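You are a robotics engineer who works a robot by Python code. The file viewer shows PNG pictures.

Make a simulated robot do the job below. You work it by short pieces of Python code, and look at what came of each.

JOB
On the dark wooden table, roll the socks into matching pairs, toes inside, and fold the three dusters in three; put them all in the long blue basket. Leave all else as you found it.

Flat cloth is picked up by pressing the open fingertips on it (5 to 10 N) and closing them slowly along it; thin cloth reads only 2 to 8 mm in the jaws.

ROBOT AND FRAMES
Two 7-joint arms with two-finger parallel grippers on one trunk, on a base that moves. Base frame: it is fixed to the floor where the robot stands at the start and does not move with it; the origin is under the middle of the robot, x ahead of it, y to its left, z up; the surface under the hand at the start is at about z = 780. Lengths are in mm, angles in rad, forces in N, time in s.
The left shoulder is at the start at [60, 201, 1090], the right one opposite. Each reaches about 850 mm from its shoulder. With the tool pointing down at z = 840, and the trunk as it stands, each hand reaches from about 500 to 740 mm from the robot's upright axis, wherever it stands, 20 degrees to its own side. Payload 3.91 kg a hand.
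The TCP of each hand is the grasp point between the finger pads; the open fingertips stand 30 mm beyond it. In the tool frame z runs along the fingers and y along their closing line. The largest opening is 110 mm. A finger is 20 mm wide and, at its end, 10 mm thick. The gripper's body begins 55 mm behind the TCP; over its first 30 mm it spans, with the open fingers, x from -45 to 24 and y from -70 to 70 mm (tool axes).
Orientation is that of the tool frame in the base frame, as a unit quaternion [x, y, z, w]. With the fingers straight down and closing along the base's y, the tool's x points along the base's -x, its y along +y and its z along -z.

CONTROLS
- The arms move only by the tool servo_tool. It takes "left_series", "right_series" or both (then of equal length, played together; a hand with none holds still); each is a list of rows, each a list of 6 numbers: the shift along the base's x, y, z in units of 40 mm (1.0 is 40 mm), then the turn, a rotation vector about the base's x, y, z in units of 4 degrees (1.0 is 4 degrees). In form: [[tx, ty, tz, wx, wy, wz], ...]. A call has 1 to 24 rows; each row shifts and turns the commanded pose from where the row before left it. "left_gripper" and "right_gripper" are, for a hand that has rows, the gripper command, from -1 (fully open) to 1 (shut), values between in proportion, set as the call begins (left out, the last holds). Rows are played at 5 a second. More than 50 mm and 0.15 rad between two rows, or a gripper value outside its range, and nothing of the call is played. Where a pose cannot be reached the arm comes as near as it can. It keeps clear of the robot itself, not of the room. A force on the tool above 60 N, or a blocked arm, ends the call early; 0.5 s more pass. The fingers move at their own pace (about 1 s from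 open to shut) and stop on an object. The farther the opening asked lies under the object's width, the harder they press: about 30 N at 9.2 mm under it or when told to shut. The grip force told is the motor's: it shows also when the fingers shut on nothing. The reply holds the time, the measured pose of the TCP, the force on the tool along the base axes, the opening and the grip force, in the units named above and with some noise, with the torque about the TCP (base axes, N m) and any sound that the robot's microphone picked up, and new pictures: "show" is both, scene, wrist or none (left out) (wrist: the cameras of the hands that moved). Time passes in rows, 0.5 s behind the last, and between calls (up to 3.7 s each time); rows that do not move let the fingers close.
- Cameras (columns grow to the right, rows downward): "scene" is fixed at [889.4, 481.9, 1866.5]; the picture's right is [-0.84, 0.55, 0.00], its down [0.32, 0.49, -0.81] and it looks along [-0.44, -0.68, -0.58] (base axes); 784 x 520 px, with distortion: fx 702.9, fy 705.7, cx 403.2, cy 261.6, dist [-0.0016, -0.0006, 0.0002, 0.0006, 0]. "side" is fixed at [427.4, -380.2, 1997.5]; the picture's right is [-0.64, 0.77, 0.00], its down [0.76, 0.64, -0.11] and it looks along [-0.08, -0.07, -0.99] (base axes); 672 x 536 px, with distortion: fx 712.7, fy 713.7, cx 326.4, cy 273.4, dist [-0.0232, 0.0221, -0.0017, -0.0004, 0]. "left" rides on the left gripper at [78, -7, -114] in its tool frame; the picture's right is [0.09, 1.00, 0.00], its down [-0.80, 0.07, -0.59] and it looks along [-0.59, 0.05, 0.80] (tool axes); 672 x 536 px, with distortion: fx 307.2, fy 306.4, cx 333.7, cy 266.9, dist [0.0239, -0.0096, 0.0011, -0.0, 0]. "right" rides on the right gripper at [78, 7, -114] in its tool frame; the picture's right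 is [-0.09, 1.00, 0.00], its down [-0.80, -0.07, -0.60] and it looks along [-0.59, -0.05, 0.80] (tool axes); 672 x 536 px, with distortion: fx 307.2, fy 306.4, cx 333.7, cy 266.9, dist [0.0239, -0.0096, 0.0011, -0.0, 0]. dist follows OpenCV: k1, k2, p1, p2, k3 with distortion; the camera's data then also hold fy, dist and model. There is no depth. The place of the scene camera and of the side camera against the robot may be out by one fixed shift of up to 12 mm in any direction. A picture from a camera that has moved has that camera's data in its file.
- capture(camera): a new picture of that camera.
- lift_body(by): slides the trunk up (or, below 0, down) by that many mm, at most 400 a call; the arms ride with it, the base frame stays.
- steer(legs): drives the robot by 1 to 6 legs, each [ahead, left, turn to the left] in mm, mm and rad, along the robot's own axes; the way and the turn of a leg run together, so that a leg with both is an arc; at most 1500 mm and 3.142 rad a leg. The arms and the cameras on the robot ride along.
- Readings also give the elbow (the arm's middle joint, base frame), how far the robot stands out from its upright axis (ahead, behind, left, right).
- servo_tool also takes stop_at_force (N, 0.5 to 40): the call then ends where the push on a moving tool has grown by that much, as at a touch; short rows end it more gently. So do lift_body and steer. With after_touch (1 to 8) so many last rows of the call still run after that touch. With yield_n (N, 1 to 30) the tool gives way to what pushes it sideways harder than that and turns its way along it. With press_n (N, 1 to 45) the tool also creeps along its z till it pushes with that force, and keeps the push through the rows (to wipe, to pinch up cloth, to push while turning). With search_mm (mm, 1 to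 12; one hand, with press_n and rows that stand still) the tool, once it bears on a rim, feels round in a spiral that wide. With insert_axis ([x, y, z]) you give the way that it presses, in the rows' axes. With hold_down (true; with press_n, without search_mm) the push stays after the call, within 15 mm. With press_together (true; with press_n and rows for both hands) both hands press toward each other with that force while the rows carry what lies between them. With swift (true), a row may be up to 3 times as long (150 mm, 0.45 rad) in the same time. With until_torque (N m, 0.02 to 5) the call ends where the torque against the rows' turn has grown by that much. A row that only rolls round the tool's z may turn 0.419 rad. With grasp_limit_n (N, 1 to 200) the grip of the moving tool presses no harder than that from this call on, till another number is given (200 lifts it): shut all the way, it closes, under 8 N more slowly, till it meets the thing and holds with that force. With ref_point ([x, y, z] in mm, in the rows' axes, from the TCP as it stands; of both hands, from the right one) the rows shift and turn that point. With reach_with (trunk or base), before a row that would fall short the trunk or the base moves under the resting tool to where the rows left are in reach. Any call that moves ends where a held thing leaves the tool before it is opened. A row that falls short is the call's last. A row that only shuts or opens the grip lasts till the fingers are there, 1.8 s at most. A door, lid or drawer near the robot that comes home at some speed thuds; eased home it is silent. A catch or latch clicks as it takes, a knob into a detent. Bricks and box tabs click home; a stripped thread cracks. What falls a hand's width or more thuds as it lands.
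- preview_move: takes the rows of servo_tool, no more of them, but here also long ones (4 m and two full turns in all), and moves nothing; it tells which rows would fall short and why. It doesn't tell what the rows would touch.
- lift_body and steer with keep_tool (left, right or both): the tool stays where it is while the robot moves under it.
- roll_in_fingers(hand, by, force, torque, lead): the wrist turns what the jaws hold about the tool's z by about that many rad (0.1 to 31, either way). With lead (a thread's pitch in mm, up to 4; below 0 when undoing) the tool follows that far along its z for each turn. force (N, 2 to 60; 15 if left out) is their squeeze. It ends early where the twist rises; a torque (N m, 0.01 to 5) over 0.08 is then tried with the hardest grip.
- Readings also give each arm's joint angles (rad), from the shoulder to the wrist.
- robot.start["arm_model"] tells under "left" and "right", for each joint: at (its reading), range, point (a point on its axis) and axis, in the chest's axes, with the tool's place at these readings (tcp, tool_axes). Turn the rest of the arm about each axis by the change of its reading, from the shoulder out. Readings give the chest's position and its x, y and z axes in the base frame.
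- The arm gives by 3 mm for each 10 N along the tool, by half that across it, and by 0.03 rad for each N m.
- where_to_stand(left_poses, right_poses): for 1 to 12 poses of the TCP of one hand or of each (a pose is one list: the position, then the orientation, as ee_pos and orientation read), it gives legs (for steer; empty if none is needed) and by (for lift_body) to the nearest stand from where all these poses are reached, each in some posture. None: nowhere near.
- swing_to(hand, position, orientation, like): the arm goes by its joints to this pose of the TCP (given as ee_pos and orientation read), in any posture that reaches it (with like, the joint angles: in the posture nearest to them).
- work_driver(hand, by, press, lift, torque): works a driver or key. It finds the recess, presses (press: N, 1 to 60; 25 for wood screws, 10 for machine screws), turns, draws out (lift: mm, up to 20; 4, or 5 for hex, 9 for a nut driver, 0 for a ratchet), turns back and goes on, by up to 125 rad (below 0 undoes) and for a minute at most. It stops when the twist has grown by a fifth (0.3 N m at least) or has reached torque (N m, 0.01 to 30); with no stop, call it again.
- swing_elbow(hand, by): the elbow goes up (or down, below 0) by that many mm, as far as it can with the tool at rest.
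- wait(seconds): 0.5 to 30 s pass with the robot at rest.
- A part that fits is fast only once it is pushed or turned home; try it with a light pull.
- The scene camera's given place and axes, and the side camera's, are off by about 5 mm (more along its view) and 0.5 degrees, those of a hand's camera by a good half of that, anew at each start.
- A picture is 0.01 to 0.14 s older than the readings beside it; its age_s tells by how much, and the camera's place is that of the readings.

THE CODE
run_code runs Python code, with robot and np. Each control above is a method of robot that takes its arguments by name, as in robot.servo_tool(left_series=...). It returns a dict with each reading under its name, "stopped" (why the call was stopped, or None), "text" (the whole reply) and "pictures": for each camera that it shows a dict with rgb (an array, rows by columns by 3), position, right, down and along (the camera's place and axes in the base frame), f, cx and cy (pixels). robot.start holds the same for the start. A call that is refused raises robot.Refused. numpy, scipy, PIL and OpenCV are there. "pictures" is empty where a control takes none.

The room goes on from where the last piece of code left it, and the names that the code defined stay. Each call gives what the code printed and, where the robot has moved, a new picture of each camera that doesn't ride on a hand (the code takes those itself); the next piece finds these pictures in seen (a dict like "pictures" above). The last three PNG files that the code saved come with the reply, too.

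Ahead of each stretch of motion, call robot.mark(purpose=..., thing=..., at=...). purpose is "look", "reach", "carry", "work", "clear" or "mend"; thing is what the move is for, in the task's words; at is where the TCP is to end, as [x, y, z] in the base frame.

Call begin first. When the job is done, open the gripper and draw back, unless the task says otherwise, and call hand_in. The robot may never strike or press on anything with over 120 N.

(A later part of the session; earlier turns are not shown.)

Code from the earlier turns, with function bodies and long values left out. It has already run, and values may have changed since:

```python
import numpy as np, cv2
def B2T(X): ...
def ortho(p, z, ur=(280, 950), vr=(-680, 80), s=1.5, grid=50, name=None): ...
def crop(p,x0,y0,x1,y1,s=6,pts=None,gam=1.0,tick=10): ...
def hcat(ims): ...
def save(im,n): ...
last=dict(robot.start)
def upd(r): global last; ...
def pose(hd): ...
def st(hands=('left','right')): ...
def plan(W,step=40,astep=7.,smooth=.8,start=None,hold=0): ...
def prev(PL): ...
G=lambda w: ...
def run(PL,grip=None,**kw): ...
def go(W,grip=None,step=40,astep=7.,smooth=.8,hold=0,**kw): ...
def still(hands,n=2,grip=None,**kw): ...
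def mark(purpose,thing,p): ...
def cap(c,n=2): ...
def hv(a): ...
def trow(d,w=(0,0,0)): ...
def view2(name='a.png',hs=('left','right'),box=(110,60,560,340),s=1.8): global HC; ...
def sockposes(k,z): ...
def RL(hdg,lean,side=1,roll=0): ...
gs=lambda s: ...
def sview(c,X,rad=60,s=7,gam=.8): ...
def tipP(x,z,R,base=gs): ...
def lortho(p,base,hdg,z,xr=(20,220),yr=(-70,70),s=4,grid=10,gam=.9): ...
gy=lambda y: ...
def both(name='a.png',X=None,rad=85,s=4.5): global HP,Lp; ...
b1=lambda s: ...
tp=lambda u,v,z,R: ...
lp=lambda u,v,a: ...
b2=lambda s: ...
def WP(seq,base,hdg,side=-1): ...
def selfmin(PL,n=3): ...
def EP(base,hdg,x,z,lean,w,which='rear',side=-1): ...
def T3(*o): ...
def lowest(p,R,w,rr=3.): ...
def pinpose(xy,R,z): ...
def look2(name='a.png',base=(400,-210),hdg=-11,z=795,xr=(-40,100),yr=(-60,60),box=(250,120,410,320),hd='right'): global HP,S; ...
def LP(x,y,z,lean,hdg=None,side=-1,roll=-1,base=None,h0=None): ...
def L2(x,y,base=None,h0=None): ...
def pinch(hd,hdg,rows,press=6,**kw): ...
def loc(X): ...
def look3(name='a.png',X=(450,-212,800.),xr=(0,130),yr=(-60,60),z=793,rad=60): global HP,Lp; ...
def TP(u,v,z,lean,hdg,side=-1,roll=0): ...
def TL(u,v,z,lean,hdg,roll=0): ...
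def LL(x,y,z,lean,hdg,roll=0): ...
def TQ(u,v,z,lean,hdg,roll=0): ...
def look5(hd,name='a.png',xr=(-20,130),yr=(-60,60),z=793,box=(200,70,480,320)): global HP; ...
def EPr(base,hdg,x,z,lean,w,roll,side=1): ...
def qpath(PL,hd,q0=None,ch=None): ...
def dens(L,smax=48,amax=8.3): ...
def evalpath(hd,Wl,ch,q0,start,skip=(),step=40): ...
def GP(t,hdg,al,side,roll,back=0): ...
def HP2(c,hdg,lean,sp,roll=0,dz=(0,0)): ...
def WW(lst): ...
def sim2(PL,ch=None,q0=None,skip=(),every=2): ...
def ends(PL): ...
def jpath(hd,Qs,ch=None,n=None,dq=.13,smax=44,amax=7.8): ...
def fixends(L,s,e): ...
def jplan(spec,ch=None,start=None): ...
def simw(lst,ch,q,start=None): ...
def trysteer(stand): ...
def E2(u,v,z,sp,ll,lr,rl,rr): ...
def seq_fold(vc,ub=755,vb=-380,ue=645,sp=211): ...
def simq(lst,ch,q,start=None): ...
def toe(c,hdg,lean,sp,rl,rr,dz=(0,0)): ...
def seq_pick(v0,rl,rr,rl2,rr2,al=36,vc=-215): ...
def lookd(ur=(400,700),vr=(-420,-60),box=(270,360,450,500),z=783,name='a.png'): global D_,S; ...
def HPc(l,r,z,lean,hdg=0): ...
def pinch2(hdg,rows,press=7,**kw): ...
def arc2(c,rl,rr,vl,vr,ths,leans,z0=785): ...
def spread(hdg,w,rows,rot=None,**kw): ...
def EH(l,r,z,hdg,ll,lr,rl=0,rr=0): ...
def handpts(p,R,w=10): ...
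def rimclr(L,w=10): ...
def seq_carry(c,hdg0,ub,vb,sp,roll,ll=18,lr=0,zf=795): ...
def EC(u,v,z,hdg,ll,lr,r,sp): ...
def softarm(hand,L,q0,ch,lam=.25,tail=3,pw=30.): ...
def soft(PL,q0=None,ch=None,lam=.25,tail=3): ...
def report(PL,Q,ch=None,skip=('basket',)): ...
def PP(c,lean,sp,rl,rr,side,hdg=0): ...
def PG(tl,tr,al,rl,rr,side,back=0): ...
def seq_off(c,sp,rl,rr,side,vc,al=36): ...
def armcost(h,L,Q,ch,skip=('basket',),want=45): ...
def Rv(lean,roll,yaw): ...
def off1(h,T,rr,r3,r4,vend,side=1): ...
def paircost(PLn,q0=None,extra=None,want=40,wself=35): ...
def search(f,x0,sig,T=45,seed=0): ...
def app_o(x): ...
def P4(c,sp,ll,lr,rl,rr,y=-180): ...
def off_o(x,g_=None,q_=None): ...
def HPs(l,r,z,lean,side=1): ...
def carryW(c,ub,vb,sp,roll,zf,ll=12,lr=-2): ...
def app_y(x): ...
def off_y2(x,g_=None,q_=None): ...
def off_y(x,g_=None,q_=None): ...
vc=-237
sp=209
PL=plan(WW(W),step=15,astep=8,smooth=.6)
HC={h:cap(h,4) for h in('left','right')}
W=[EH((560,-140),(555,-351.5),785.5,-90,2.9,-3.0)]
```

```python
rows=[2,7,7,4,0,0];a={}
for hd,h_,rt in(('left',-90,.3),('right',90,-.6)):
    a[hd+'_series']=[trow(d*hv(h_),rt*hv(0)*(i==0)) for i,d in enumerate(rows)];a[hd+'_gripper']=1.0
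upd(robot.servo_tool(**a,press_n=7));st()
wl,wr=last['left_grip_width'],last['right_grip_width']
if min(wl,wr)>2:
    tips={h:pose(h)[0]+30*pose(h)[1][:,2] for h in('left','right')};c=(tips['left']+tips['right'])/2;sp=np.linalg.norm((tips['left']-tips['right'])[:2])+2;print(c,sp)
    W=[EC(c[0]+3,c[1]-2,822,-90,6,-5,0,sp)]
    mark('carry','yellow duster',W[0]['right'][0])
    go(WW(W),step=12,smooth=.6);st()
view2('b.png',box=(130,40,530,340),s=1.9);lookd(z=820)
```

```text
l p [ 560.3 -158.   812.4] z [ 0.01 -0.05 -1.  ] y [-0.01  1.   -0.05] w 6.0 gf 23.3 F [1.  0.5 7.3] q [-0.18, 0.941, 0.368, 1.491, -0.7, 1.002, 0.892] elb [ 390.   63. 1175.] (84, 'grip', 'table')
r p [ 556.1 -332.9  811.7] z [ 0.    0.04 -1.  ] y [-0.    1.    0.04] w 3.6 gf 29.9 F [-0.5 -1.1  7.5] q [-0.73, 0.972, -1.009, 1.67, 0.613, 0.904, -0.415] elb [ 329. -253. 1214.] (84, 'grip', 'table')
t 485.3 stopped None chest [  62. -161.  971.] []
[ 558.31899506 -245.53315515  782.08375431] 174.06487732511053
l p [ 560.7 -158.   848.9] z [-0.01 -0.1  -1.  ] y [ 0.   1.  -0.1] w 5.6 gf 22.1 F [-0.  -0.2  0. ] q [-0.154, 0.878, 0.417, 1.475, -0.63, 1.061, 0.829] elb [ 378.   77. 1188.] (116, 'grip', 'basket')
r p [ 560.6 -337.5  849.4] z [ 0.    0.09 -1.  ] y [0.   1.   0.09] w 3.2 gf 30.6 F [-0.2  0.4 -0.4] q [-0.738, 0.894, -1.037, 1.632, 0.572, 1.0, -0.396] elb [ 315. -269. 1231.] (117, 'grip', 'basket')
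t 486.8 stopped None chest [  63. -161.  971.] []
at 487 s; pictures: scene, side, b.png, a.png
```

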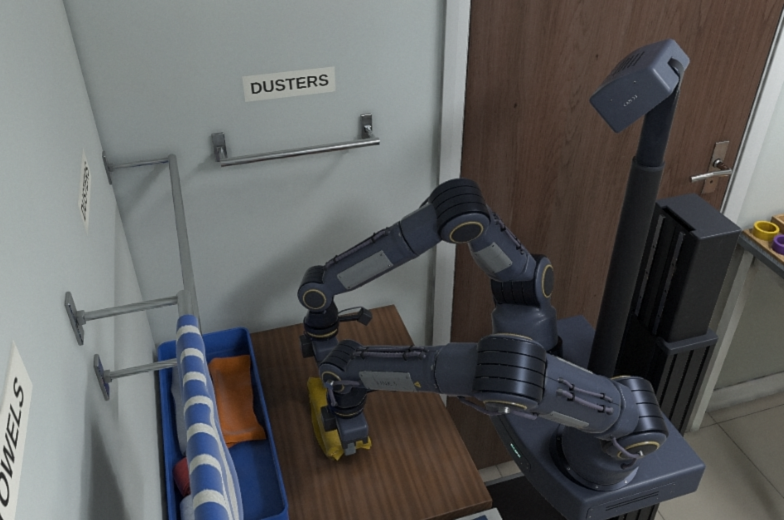

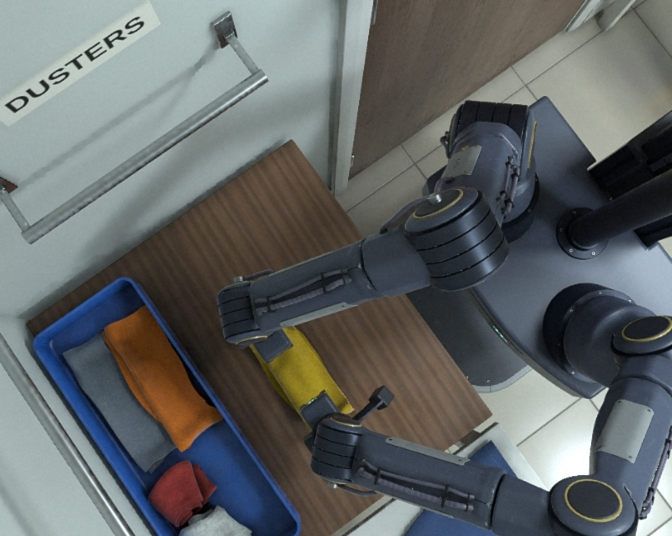

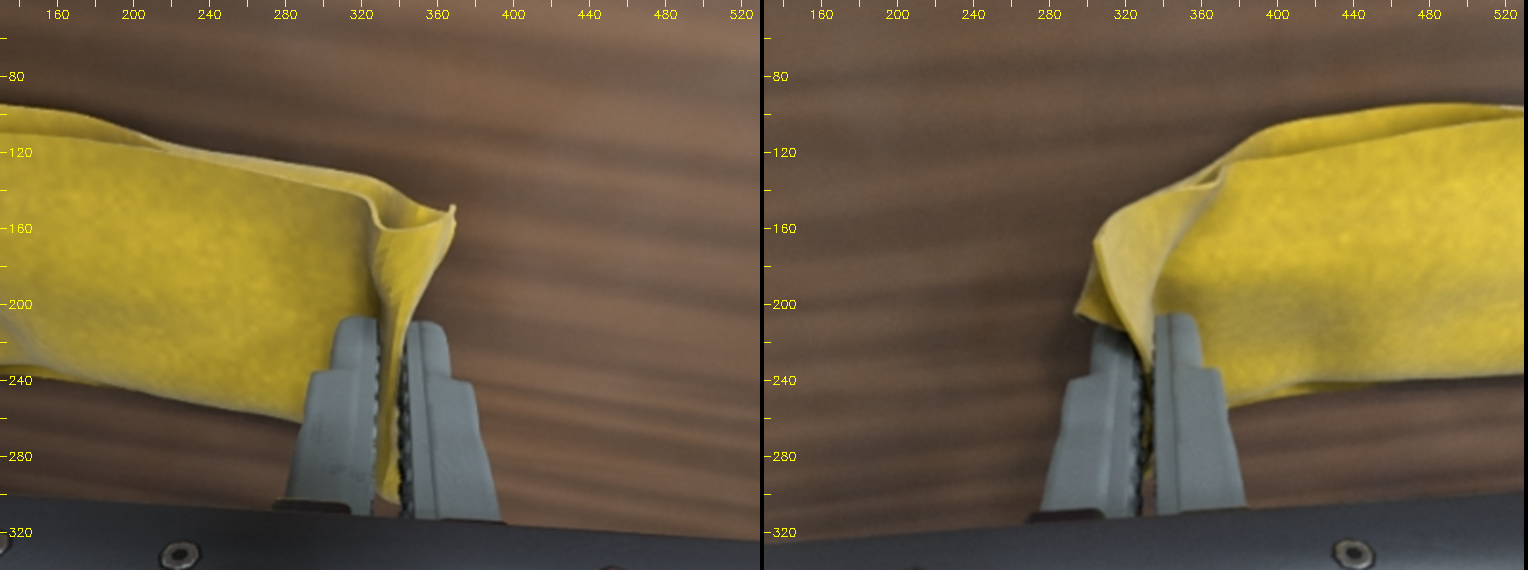

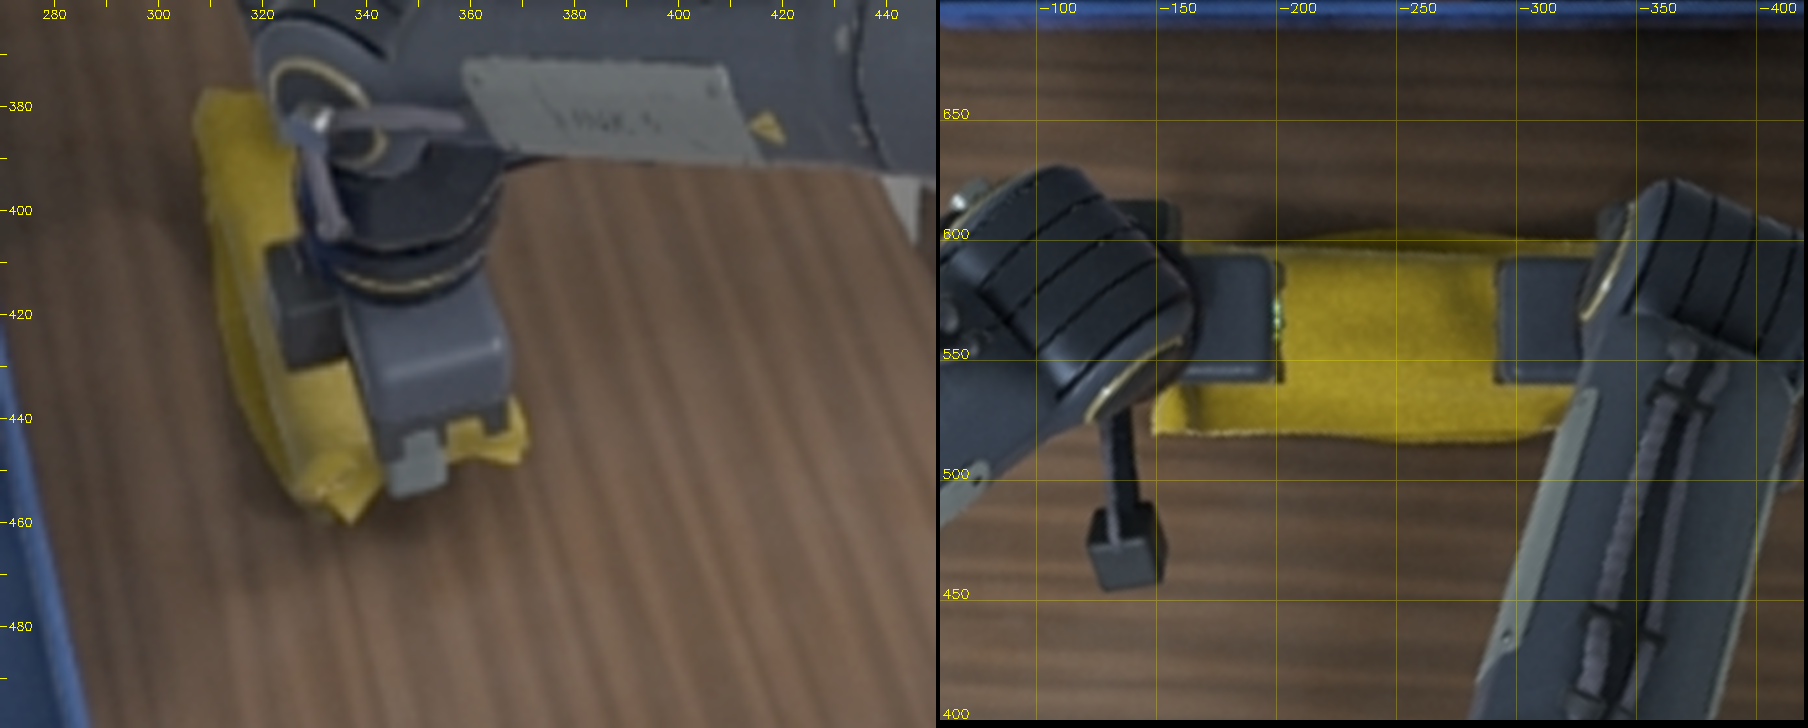

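```python
sp=174
W=[EC(618,-300,882,-90,9,-5,-9,sp),EC(705,-366,892,-90,15,-3,-18,sp),EC(766,-379,866,-90,17,-2,-21,sp),EC(772,-379,834,-90,17,-2,-21,sp),EC(765,-379,810,-90,16,-2,-19,sp)]
PL=plan(WW(W),step=[25,26,20,16,10]);print({h:rimclr(PL[h],42) for h in PL});q=sim2(PL,skip=('basket',))
okr=min(rimclr(PL[h],42)[0] for h in PL)>=8
if prev(PL) and okr:
    mark('carry','yellow duster',PL['right'][-1][0])
    run(PL);st();view2('b.png',box=(130,40,530,340),s=1.9)
```

```text
{'left': (27, 18), 'right': (35, 17)}
  l 18 rows err 0 mg 0.45 clr (91, 'grip', 'table', 18) dqmax 0.11 q [-0.35  1.43  0.43  0.49 -0.71  1.04  0.66] elb [ 436.  -51. 1056.]
  r 18 rows err 0 mg 0.88 clr (58, 'grip', 'rwall', 14) dqmax 0.08 q [-0.21  1.12 -0.94  0.93  0.71  0.97 -0.51] elb [ 419. -352. 1131.]
  self (55, 'grip', 'grip', 0)
preview: every row is in reach
l p [ 756.  -285.1  836.9] z [ 0.33 -0.26 -0.91] y [ 0.    0.96 -0.28] w 5.4 gf 21.9 F [ 0.1 -0.1  0.4] q [-0.353, 1.408, 0.405, 0.52, -0.696, 1.014, 0.667] elb [ 434.  -49. 1062.] (35, 'grip', 'basket')
r p [ 755.1 -467.   837.9] z [ 0.33  0.03 -0.94] y [-0.    1.    0.04] w 3.2 gf 30.3 F [-0.3  0.2 -0.1] q [-0.216, 1.105, -0.922, 0.946, 0.688, 0.953, -0.51] elb [ 416. -353. 1136.] (50, 'grip', 'basket')
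t 490.9 stopped None chest [  64. -162.  971.] []
at 491 s; pictures: scene, side, b.png
```

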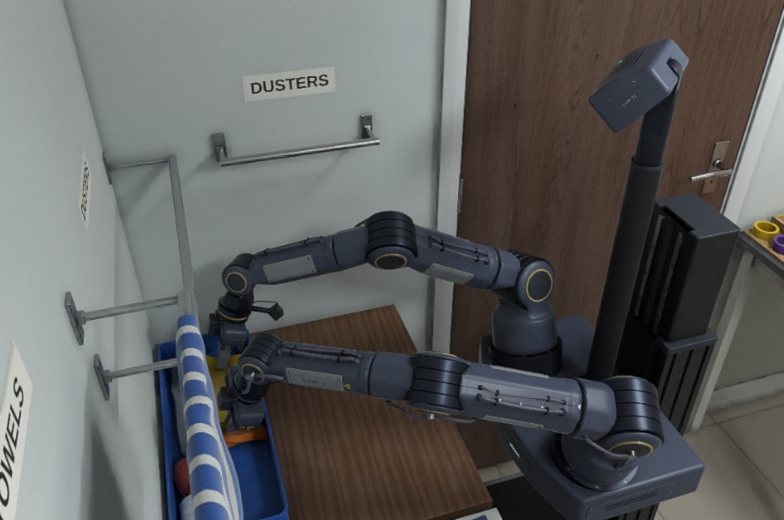

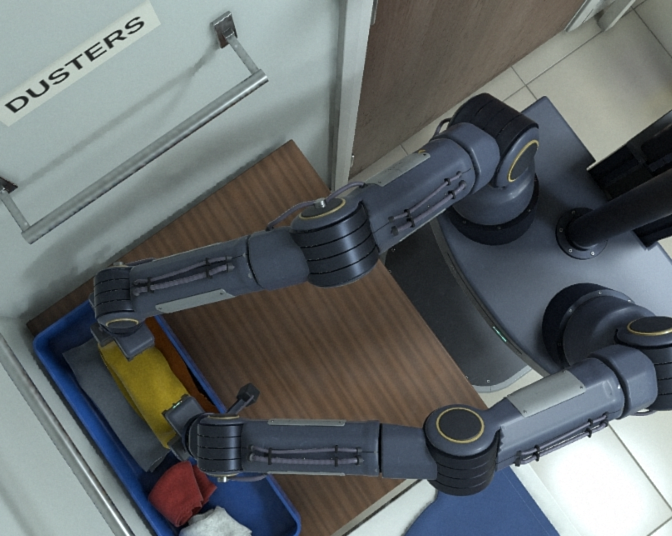

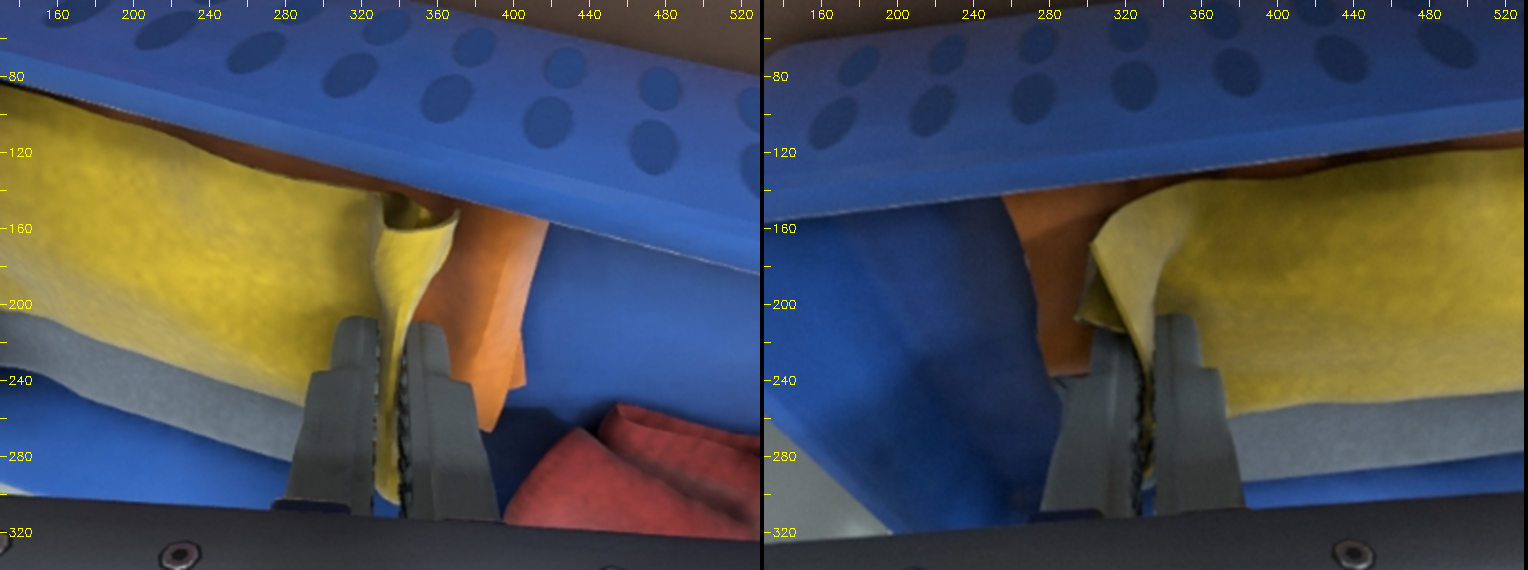

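```python
W=[EC(760,-379,832,-90,16,-2,-20,204),EC(740,-377,872,-90,14,-2,-22,210)]
mark('clear','yellow duster',W[-1]['right'][0])
upd(robot.servo_tool(left_series=[trow([0,7,5]),trow([0,8,4]),[0]*6],right_series=[trow([0,-7,3]),trow([0,-8,2]),[0]*6],left_gripper=G(42),right_gripper=G(42)));st()
go(WW(W),step=[10,18]);st();view2('b.png',box=(110,60,560,340),s=1.75)
D_=cap('side',4);save(hcat([crop(D_,30,270,310,536,3,gam=.7,tick=20),ortho(D_,805,(680,900),(-560,-180),2.6,20)]),'a.png')
```

```text
l p [ 756.  -269.9  845.6] z [ 0.33 -0.26 -0.91] y [-0.    0.96 -0.28] w 41.5 gf 0.0 F [ 0.1 -0.1  0.2] q [-0.325, 1.36, 0.405, 0.583, -0.695, 1.004, 0.665] elb [ 434.  -34. 1074.] (43, 'grip', 'basket')
r p [ 755.6 -482.7  842.8] z [ 0.33  0.03 -0.94] y [-0.    1.    0.04] w 42.3 gf 0.0 F [-0.6  0.6 -0.5] q [-0.192, 1.108, -0.951, 0.915, 0.719, 0.988, -0.538] elb [ 417. -360. 1133.] (43, 'grip', 'rwall')
t 491.8 stopped None chest [  64. -162.  971.] []
l p [ 728.4 -265.7  899.8] z [ 0.37 -0.22 -0.9 ] y [ 0.    0.97 -0.24] w 41.5 gf 0.0 F [-0.1  0.2  0.3] q [-0.347, 1.187, 0.398, 0.792, -0.763, 0.998, 0.787] elb [ 415.  -17. 1127.] (98, 'grip', 'basket')
r p [ 728.3 -482.2  899.2] z [ 0.37  0.03 -0.93] y [-0.    1.    0.04] w 42.3 gf 0.1 F [0.3 0.8 0. ] q [-0.298, 0.951, -0.979, 1.084, 0.679, 0.956, -0.569] elb [ 384. -353. 1184.] (43, 'grip', 'rwall')
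t 493.5 stopped None chest [  63. -162.  972.] []
at 493 s; pictures: scene, side, b.png, a.png
```

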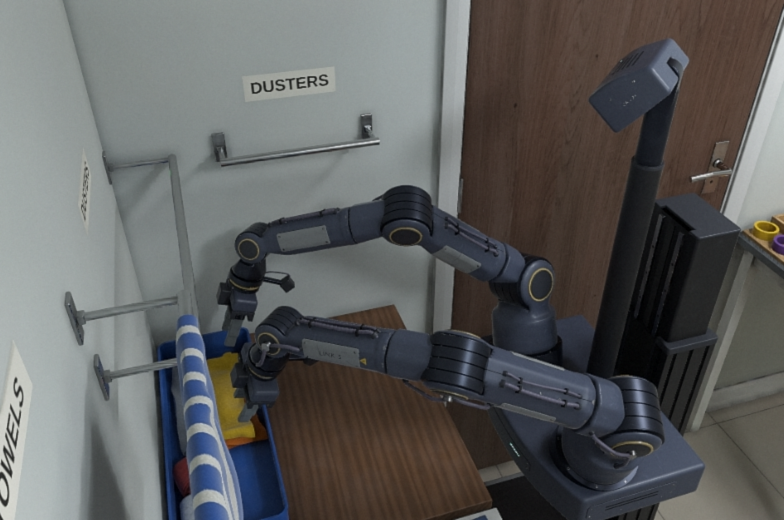

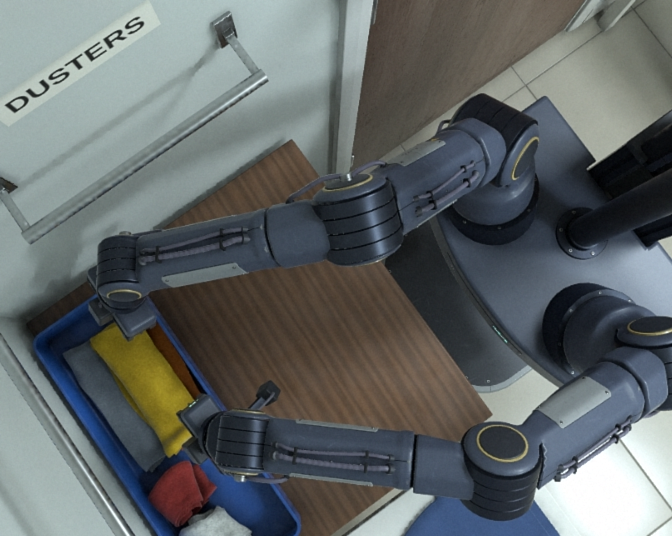

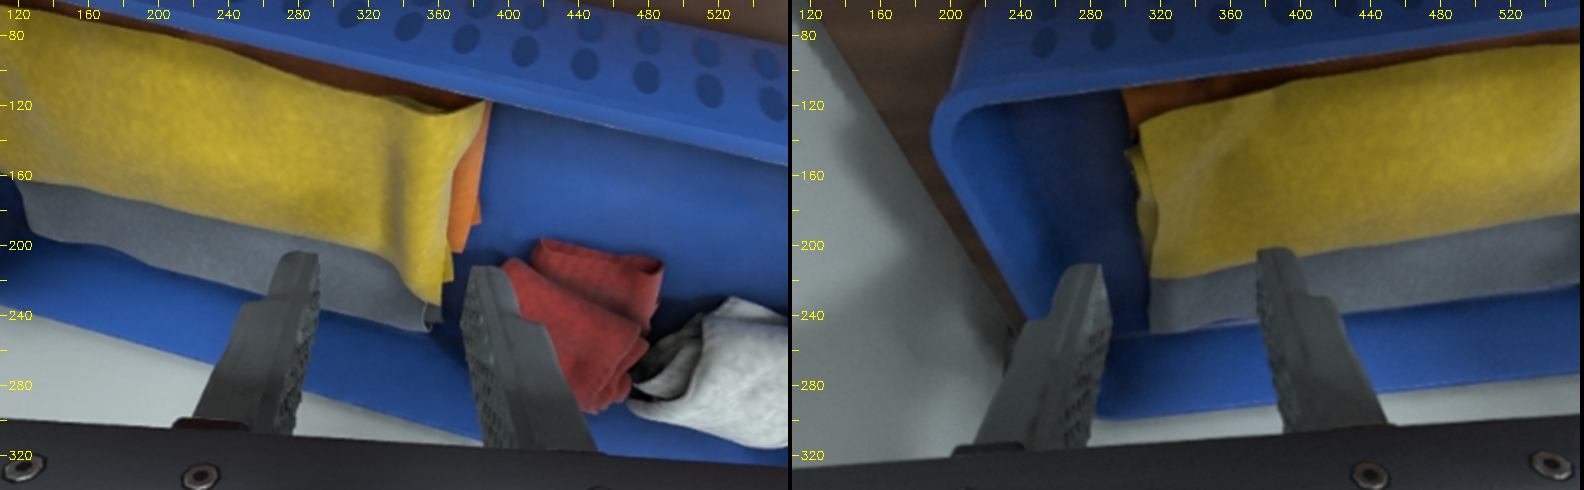

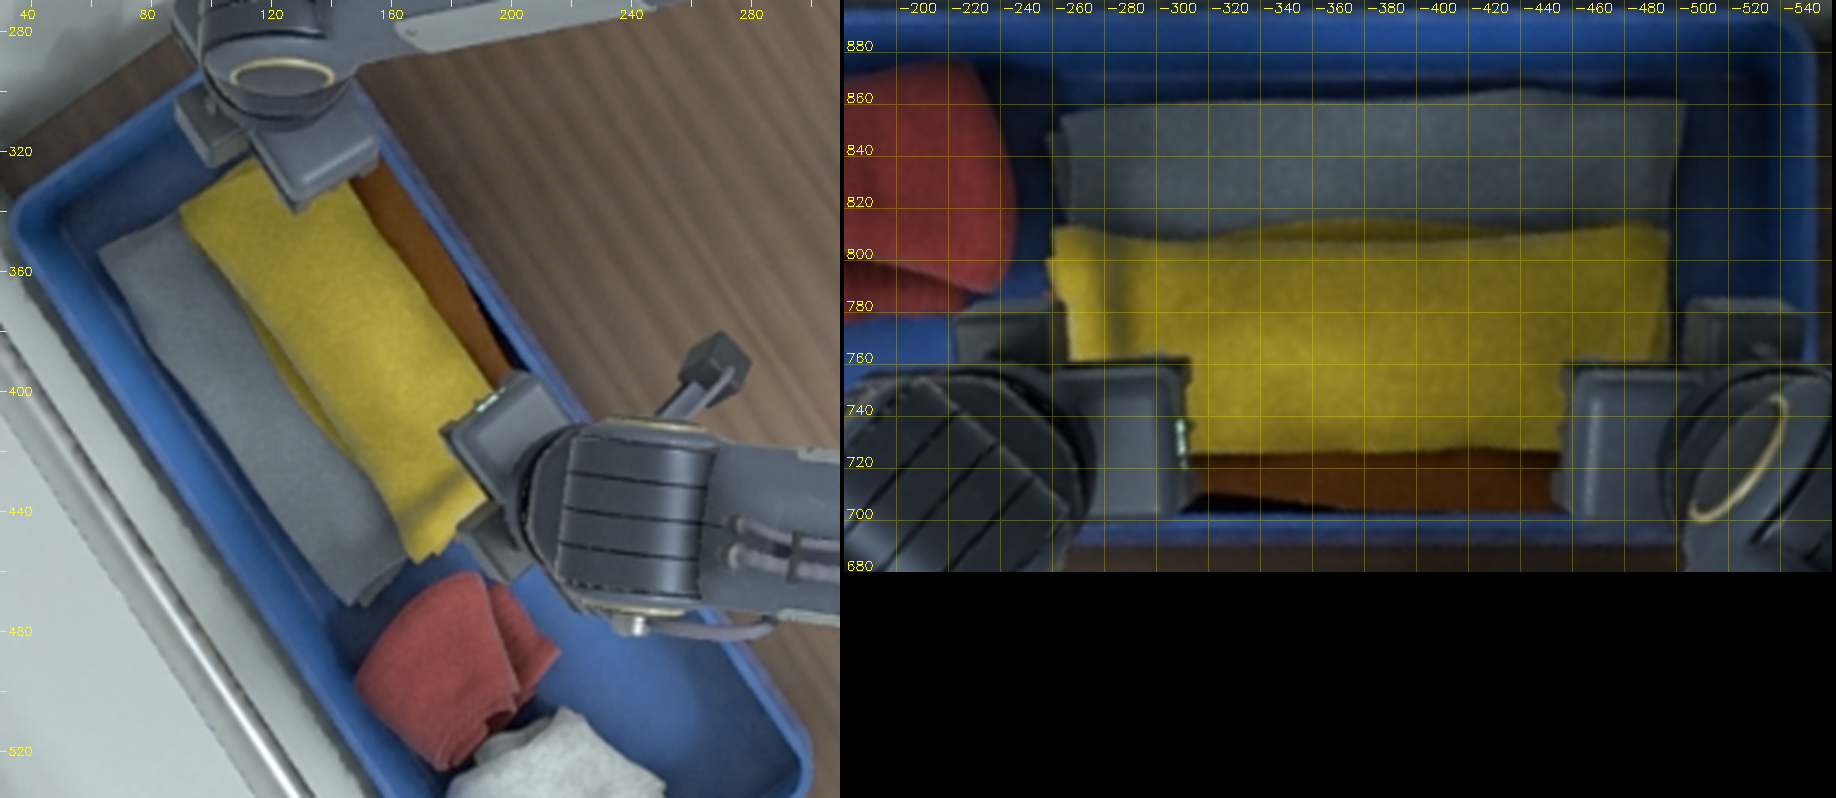

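```python
W=[{'left':TP(600,-110,960,4,-90,-1,-12),'right':TP(600,-390,960,0,-90,-1,-12)}]
PL=plan(WW(W),step=30);sim2(PL)
mark('clear','long blue basket',PL['right'][-1][0])
run(PL,{'left':100,'right':100});st()
HC={h:cap(h,5) for h in('left','right')}
save(hcat([crop(HC[h],60,60,620,340,1.5,gam=.85,tick=20) for h in HC]),'a.png')
D_=cap('side',5);S=cap('scene',5)
save(hcat([crop(D_,20,265,320,536,3,gam=.75,tick=20),crop(S,140,320,310,520,4,gam=.75,tick=20)]),'b.png')
print(last['text'])
```

```text
l 10 rows err 0 mg 0.74 clr (97, 'grip', 'basket', 0) dqmax 0.1 q [-0.15  0.62  0.45  1.39 -0.65  1.21  0.74] elb [ 317.  106. 1240.]
  r 10 rows err 0 mg 0.89 clr (42, 'grip', 'rwall', 0) dqmax 0.07 q [-0.87  0.71 -1.25  1.47  0.42  1.12 -0.36] elb [ 266. -292. 1269.]
  self (99, 'grip', 'grip', 0)
l p [ 593.7 -106.4  988.6] z [ 0.21 -0.07 -0.98] y [-0.01  1.   -0.07] w 99.6 gf 0.1 F [-0.1 -0.   0.3] q [-0.169, 0.611, 0.417, 1.4, -0.63, 1.19, 0.733] elb [ 312.  104. 1243.] (172, 'wristj', 'brail')
r p [ 593.2 -390.1  989.9] z [ 0.21  0.   -0.98] y [0. 1. 0.] w 99.6 gf 0.1 F [ 0.1  0.1 -0.4] q [-0.874, 0.707, -1.253, 1.478, 0.415, 1.11, -0.353] elb [ 262. -293. 1271.] (92, 'wristj', 'grail')
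t 496.0 stopped None chest [  63. -161.  971.] []
time_s: 496.0
left_ee_pos: [548.1, -251.7, 988.6]
left_orientation: [0.119, 0.987, -0.049, 0.1]
left_contact_force: [-0.1, 0.0, 0.3]
left_moment: [-0.01, -0.01, 0.01]
left_grip_width: 99.6
left_finger_force: 0.1
left_joint angles: [-0.169, 0.611, 0.417, 1.4, -0.63, 1.19, 0.733]
left_elbow: [328.0, 23.0, 1243.0]
right_ee_pos: [476.6, -526.2, 989.9]
right_orientation: [0.127, 0.986, -0.013, 0.106]
right_contact_force: [0.1, 0.1, -0.4]
right_moment: [-0.02, 0.03, -0.02]
right_grip_width: 99.6
right_finger_force: 0.1
right_joint angles: [-0.874, 0.707, -1.253, 1.478, 0.415, 1.11, -0.353]
right_elbow: [180.0, -349.0, 1271.0]
left joints allow a turn about the tool's z of: [4.014, -3.316]
right joints allow a turn about the tool's z of: [3.84, -3.142]
trunk travel left (down, up): [-416.0, 174.0]
robot x, y, heading: [20.1, -170.0, -0.256]
stands out: [560.0, 290.0, 340.0, 300.0]
chest position: [20.5, -171.4, 971.3]
chest axes: [[0.9678, -0.2516, -0.0021], [0.2516, 0.9678, 0.0], [0.0021, -0.0005, 1.0]]
at 496 s; pictures: scene, side, a.png, b.png
```

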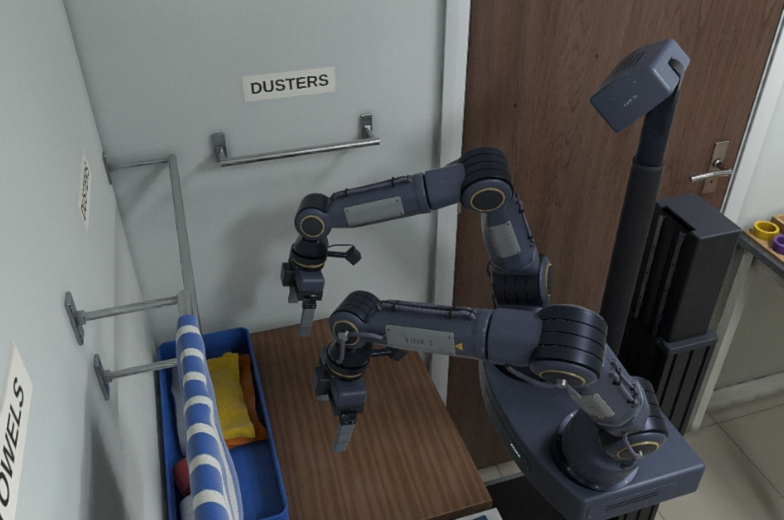

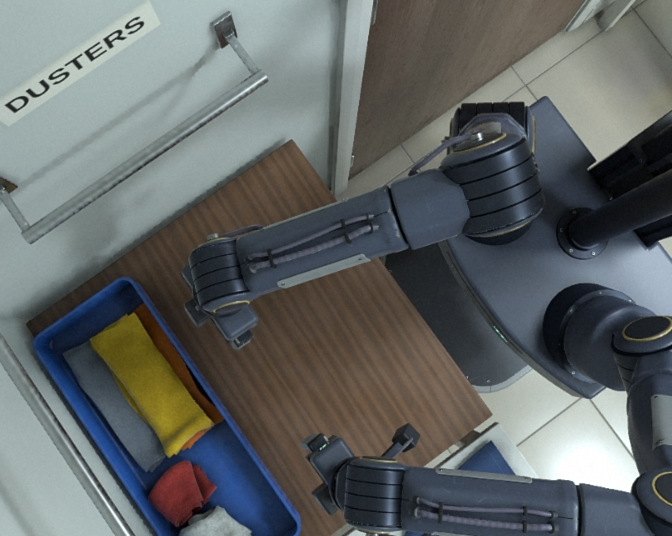

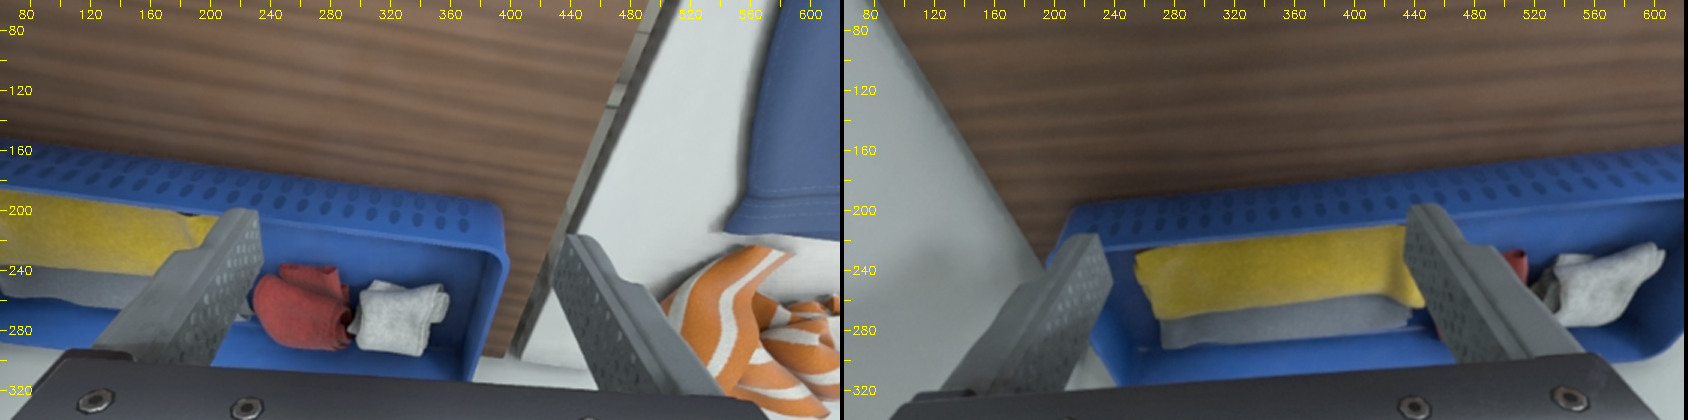

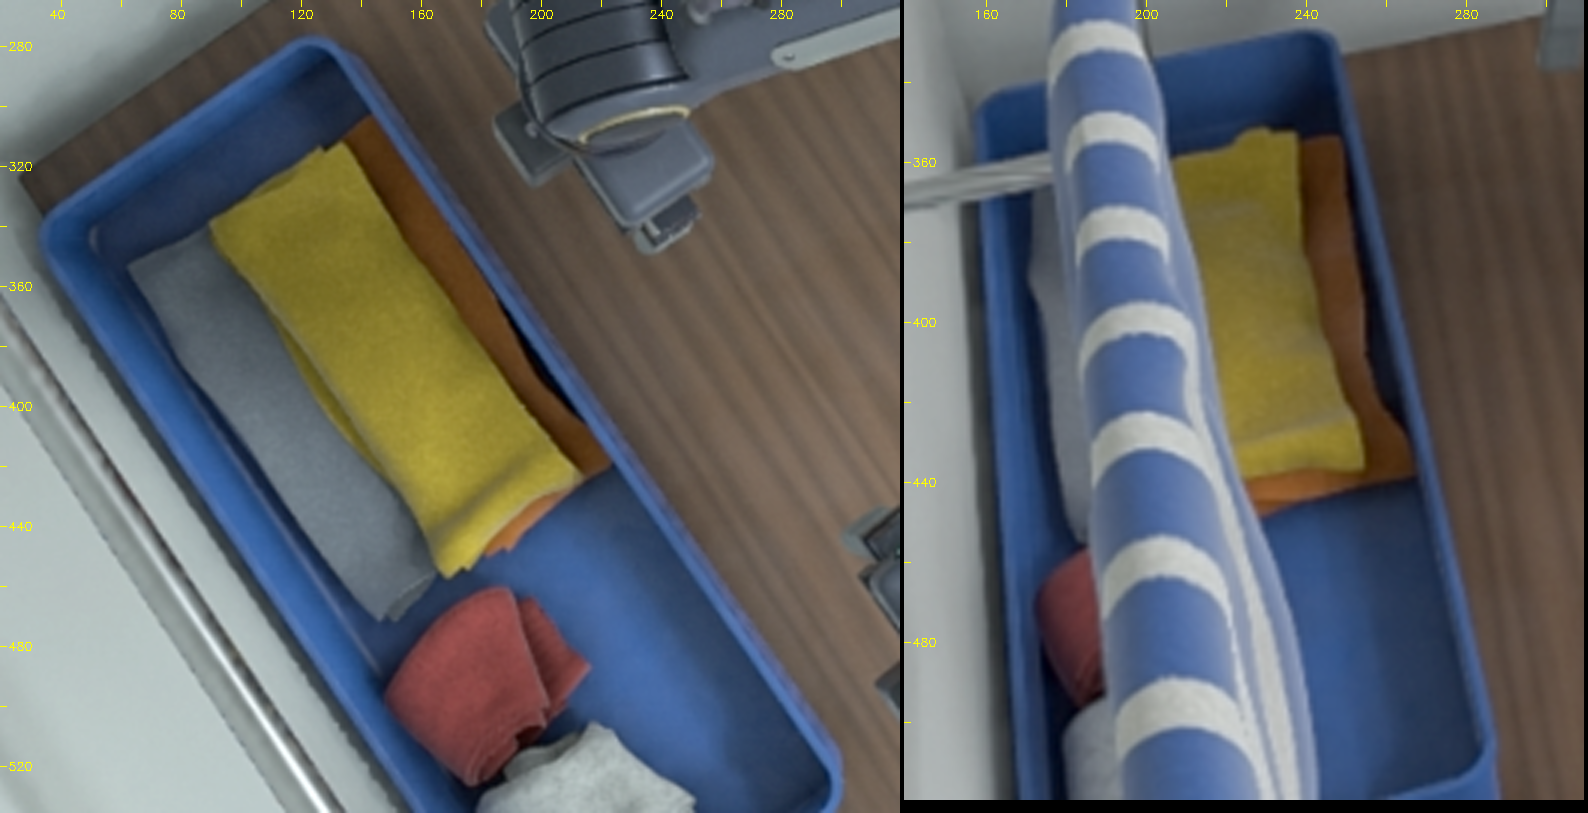

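```python
P0=robot.start['pictures']
save(hcat([P0['scene']['rgb'],S['rgb']]),'a.png');save(hcat([P0['side']['rgb'],D_['rgb']]),'b.png')
save(hcat([crop(HC['left'],215,225,375,310,9,gam=.9)]),'c.png')
```

```text
at 496 s; pictures: a.png, b.png, c.png
```

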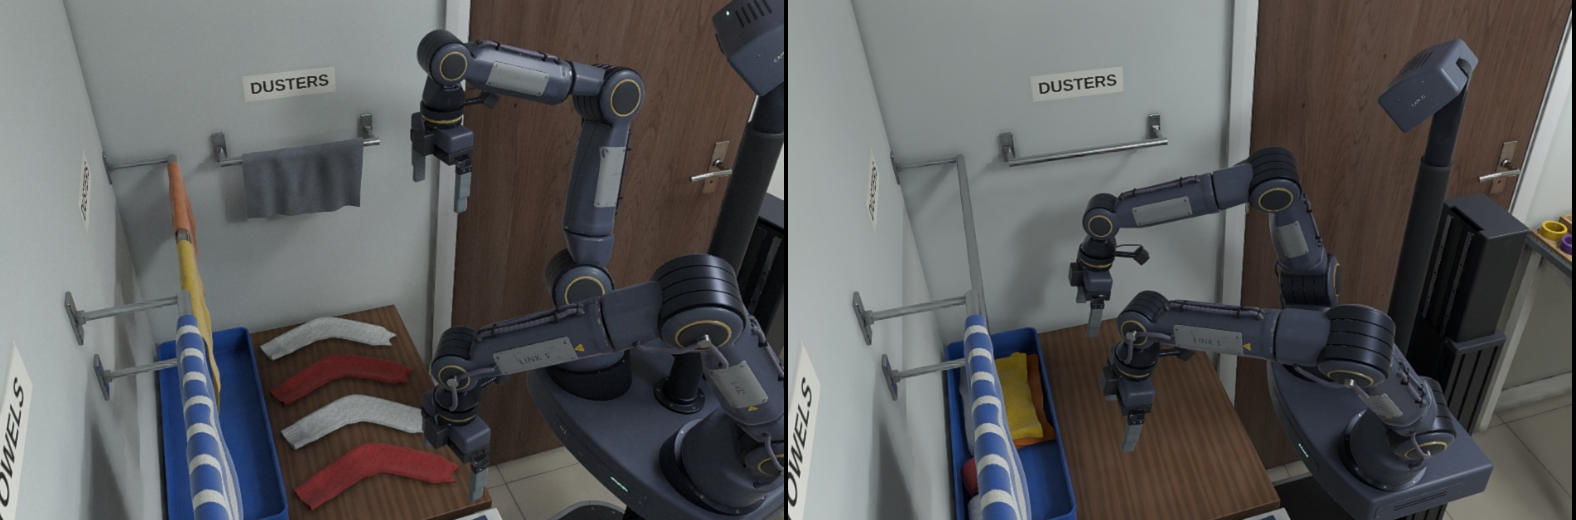

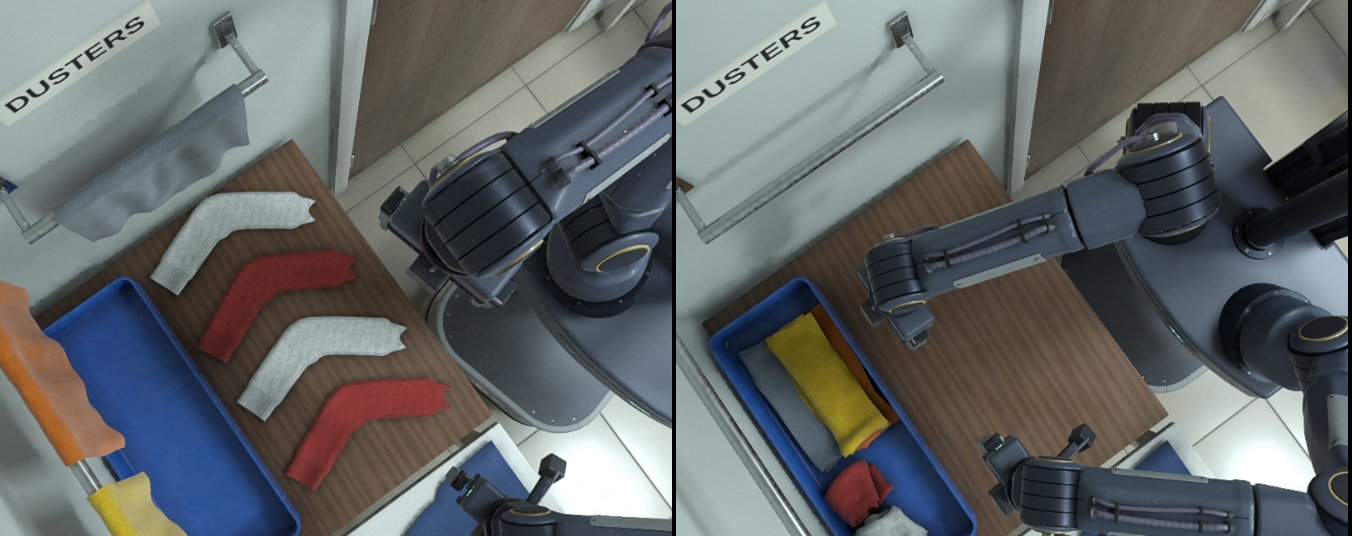

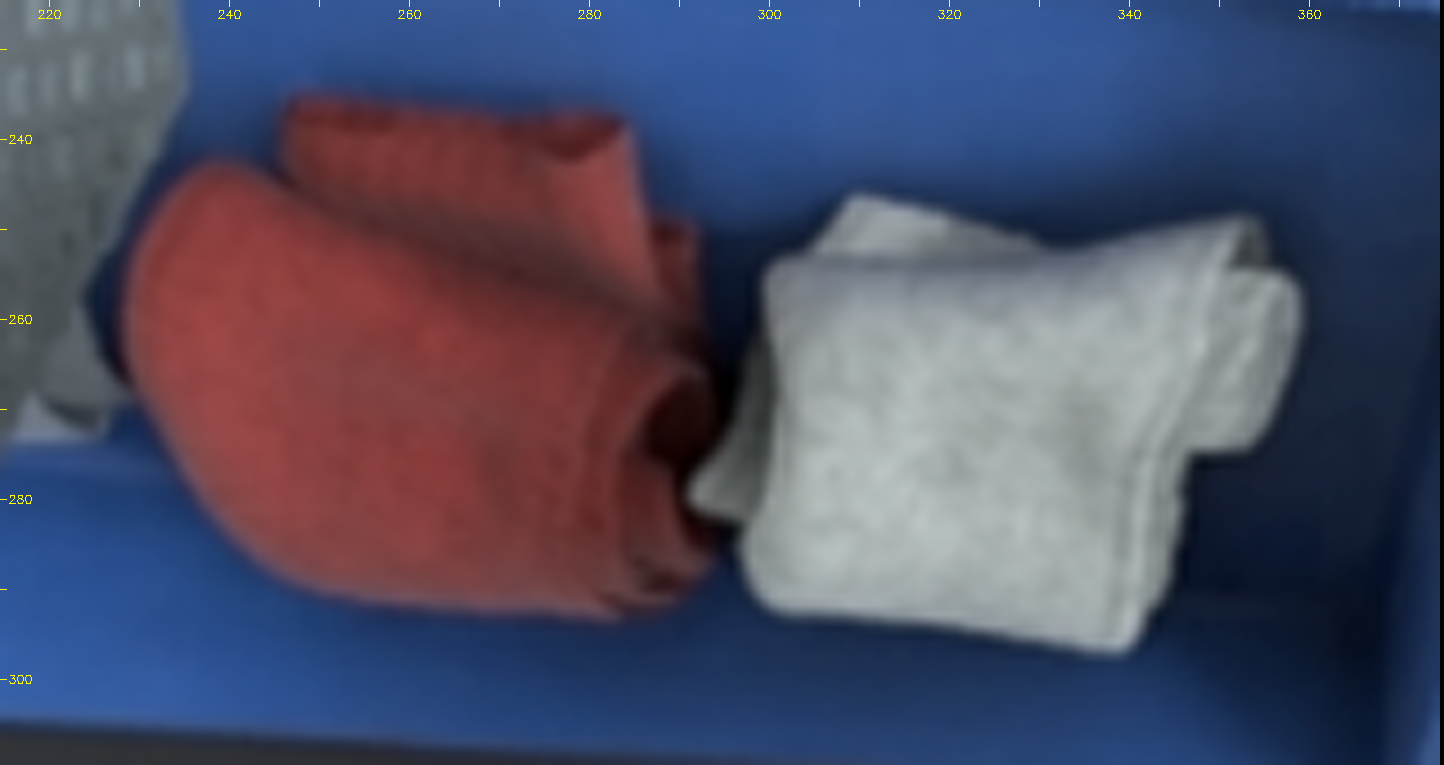

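Request:
hand_in()

```text
Handed in.
```

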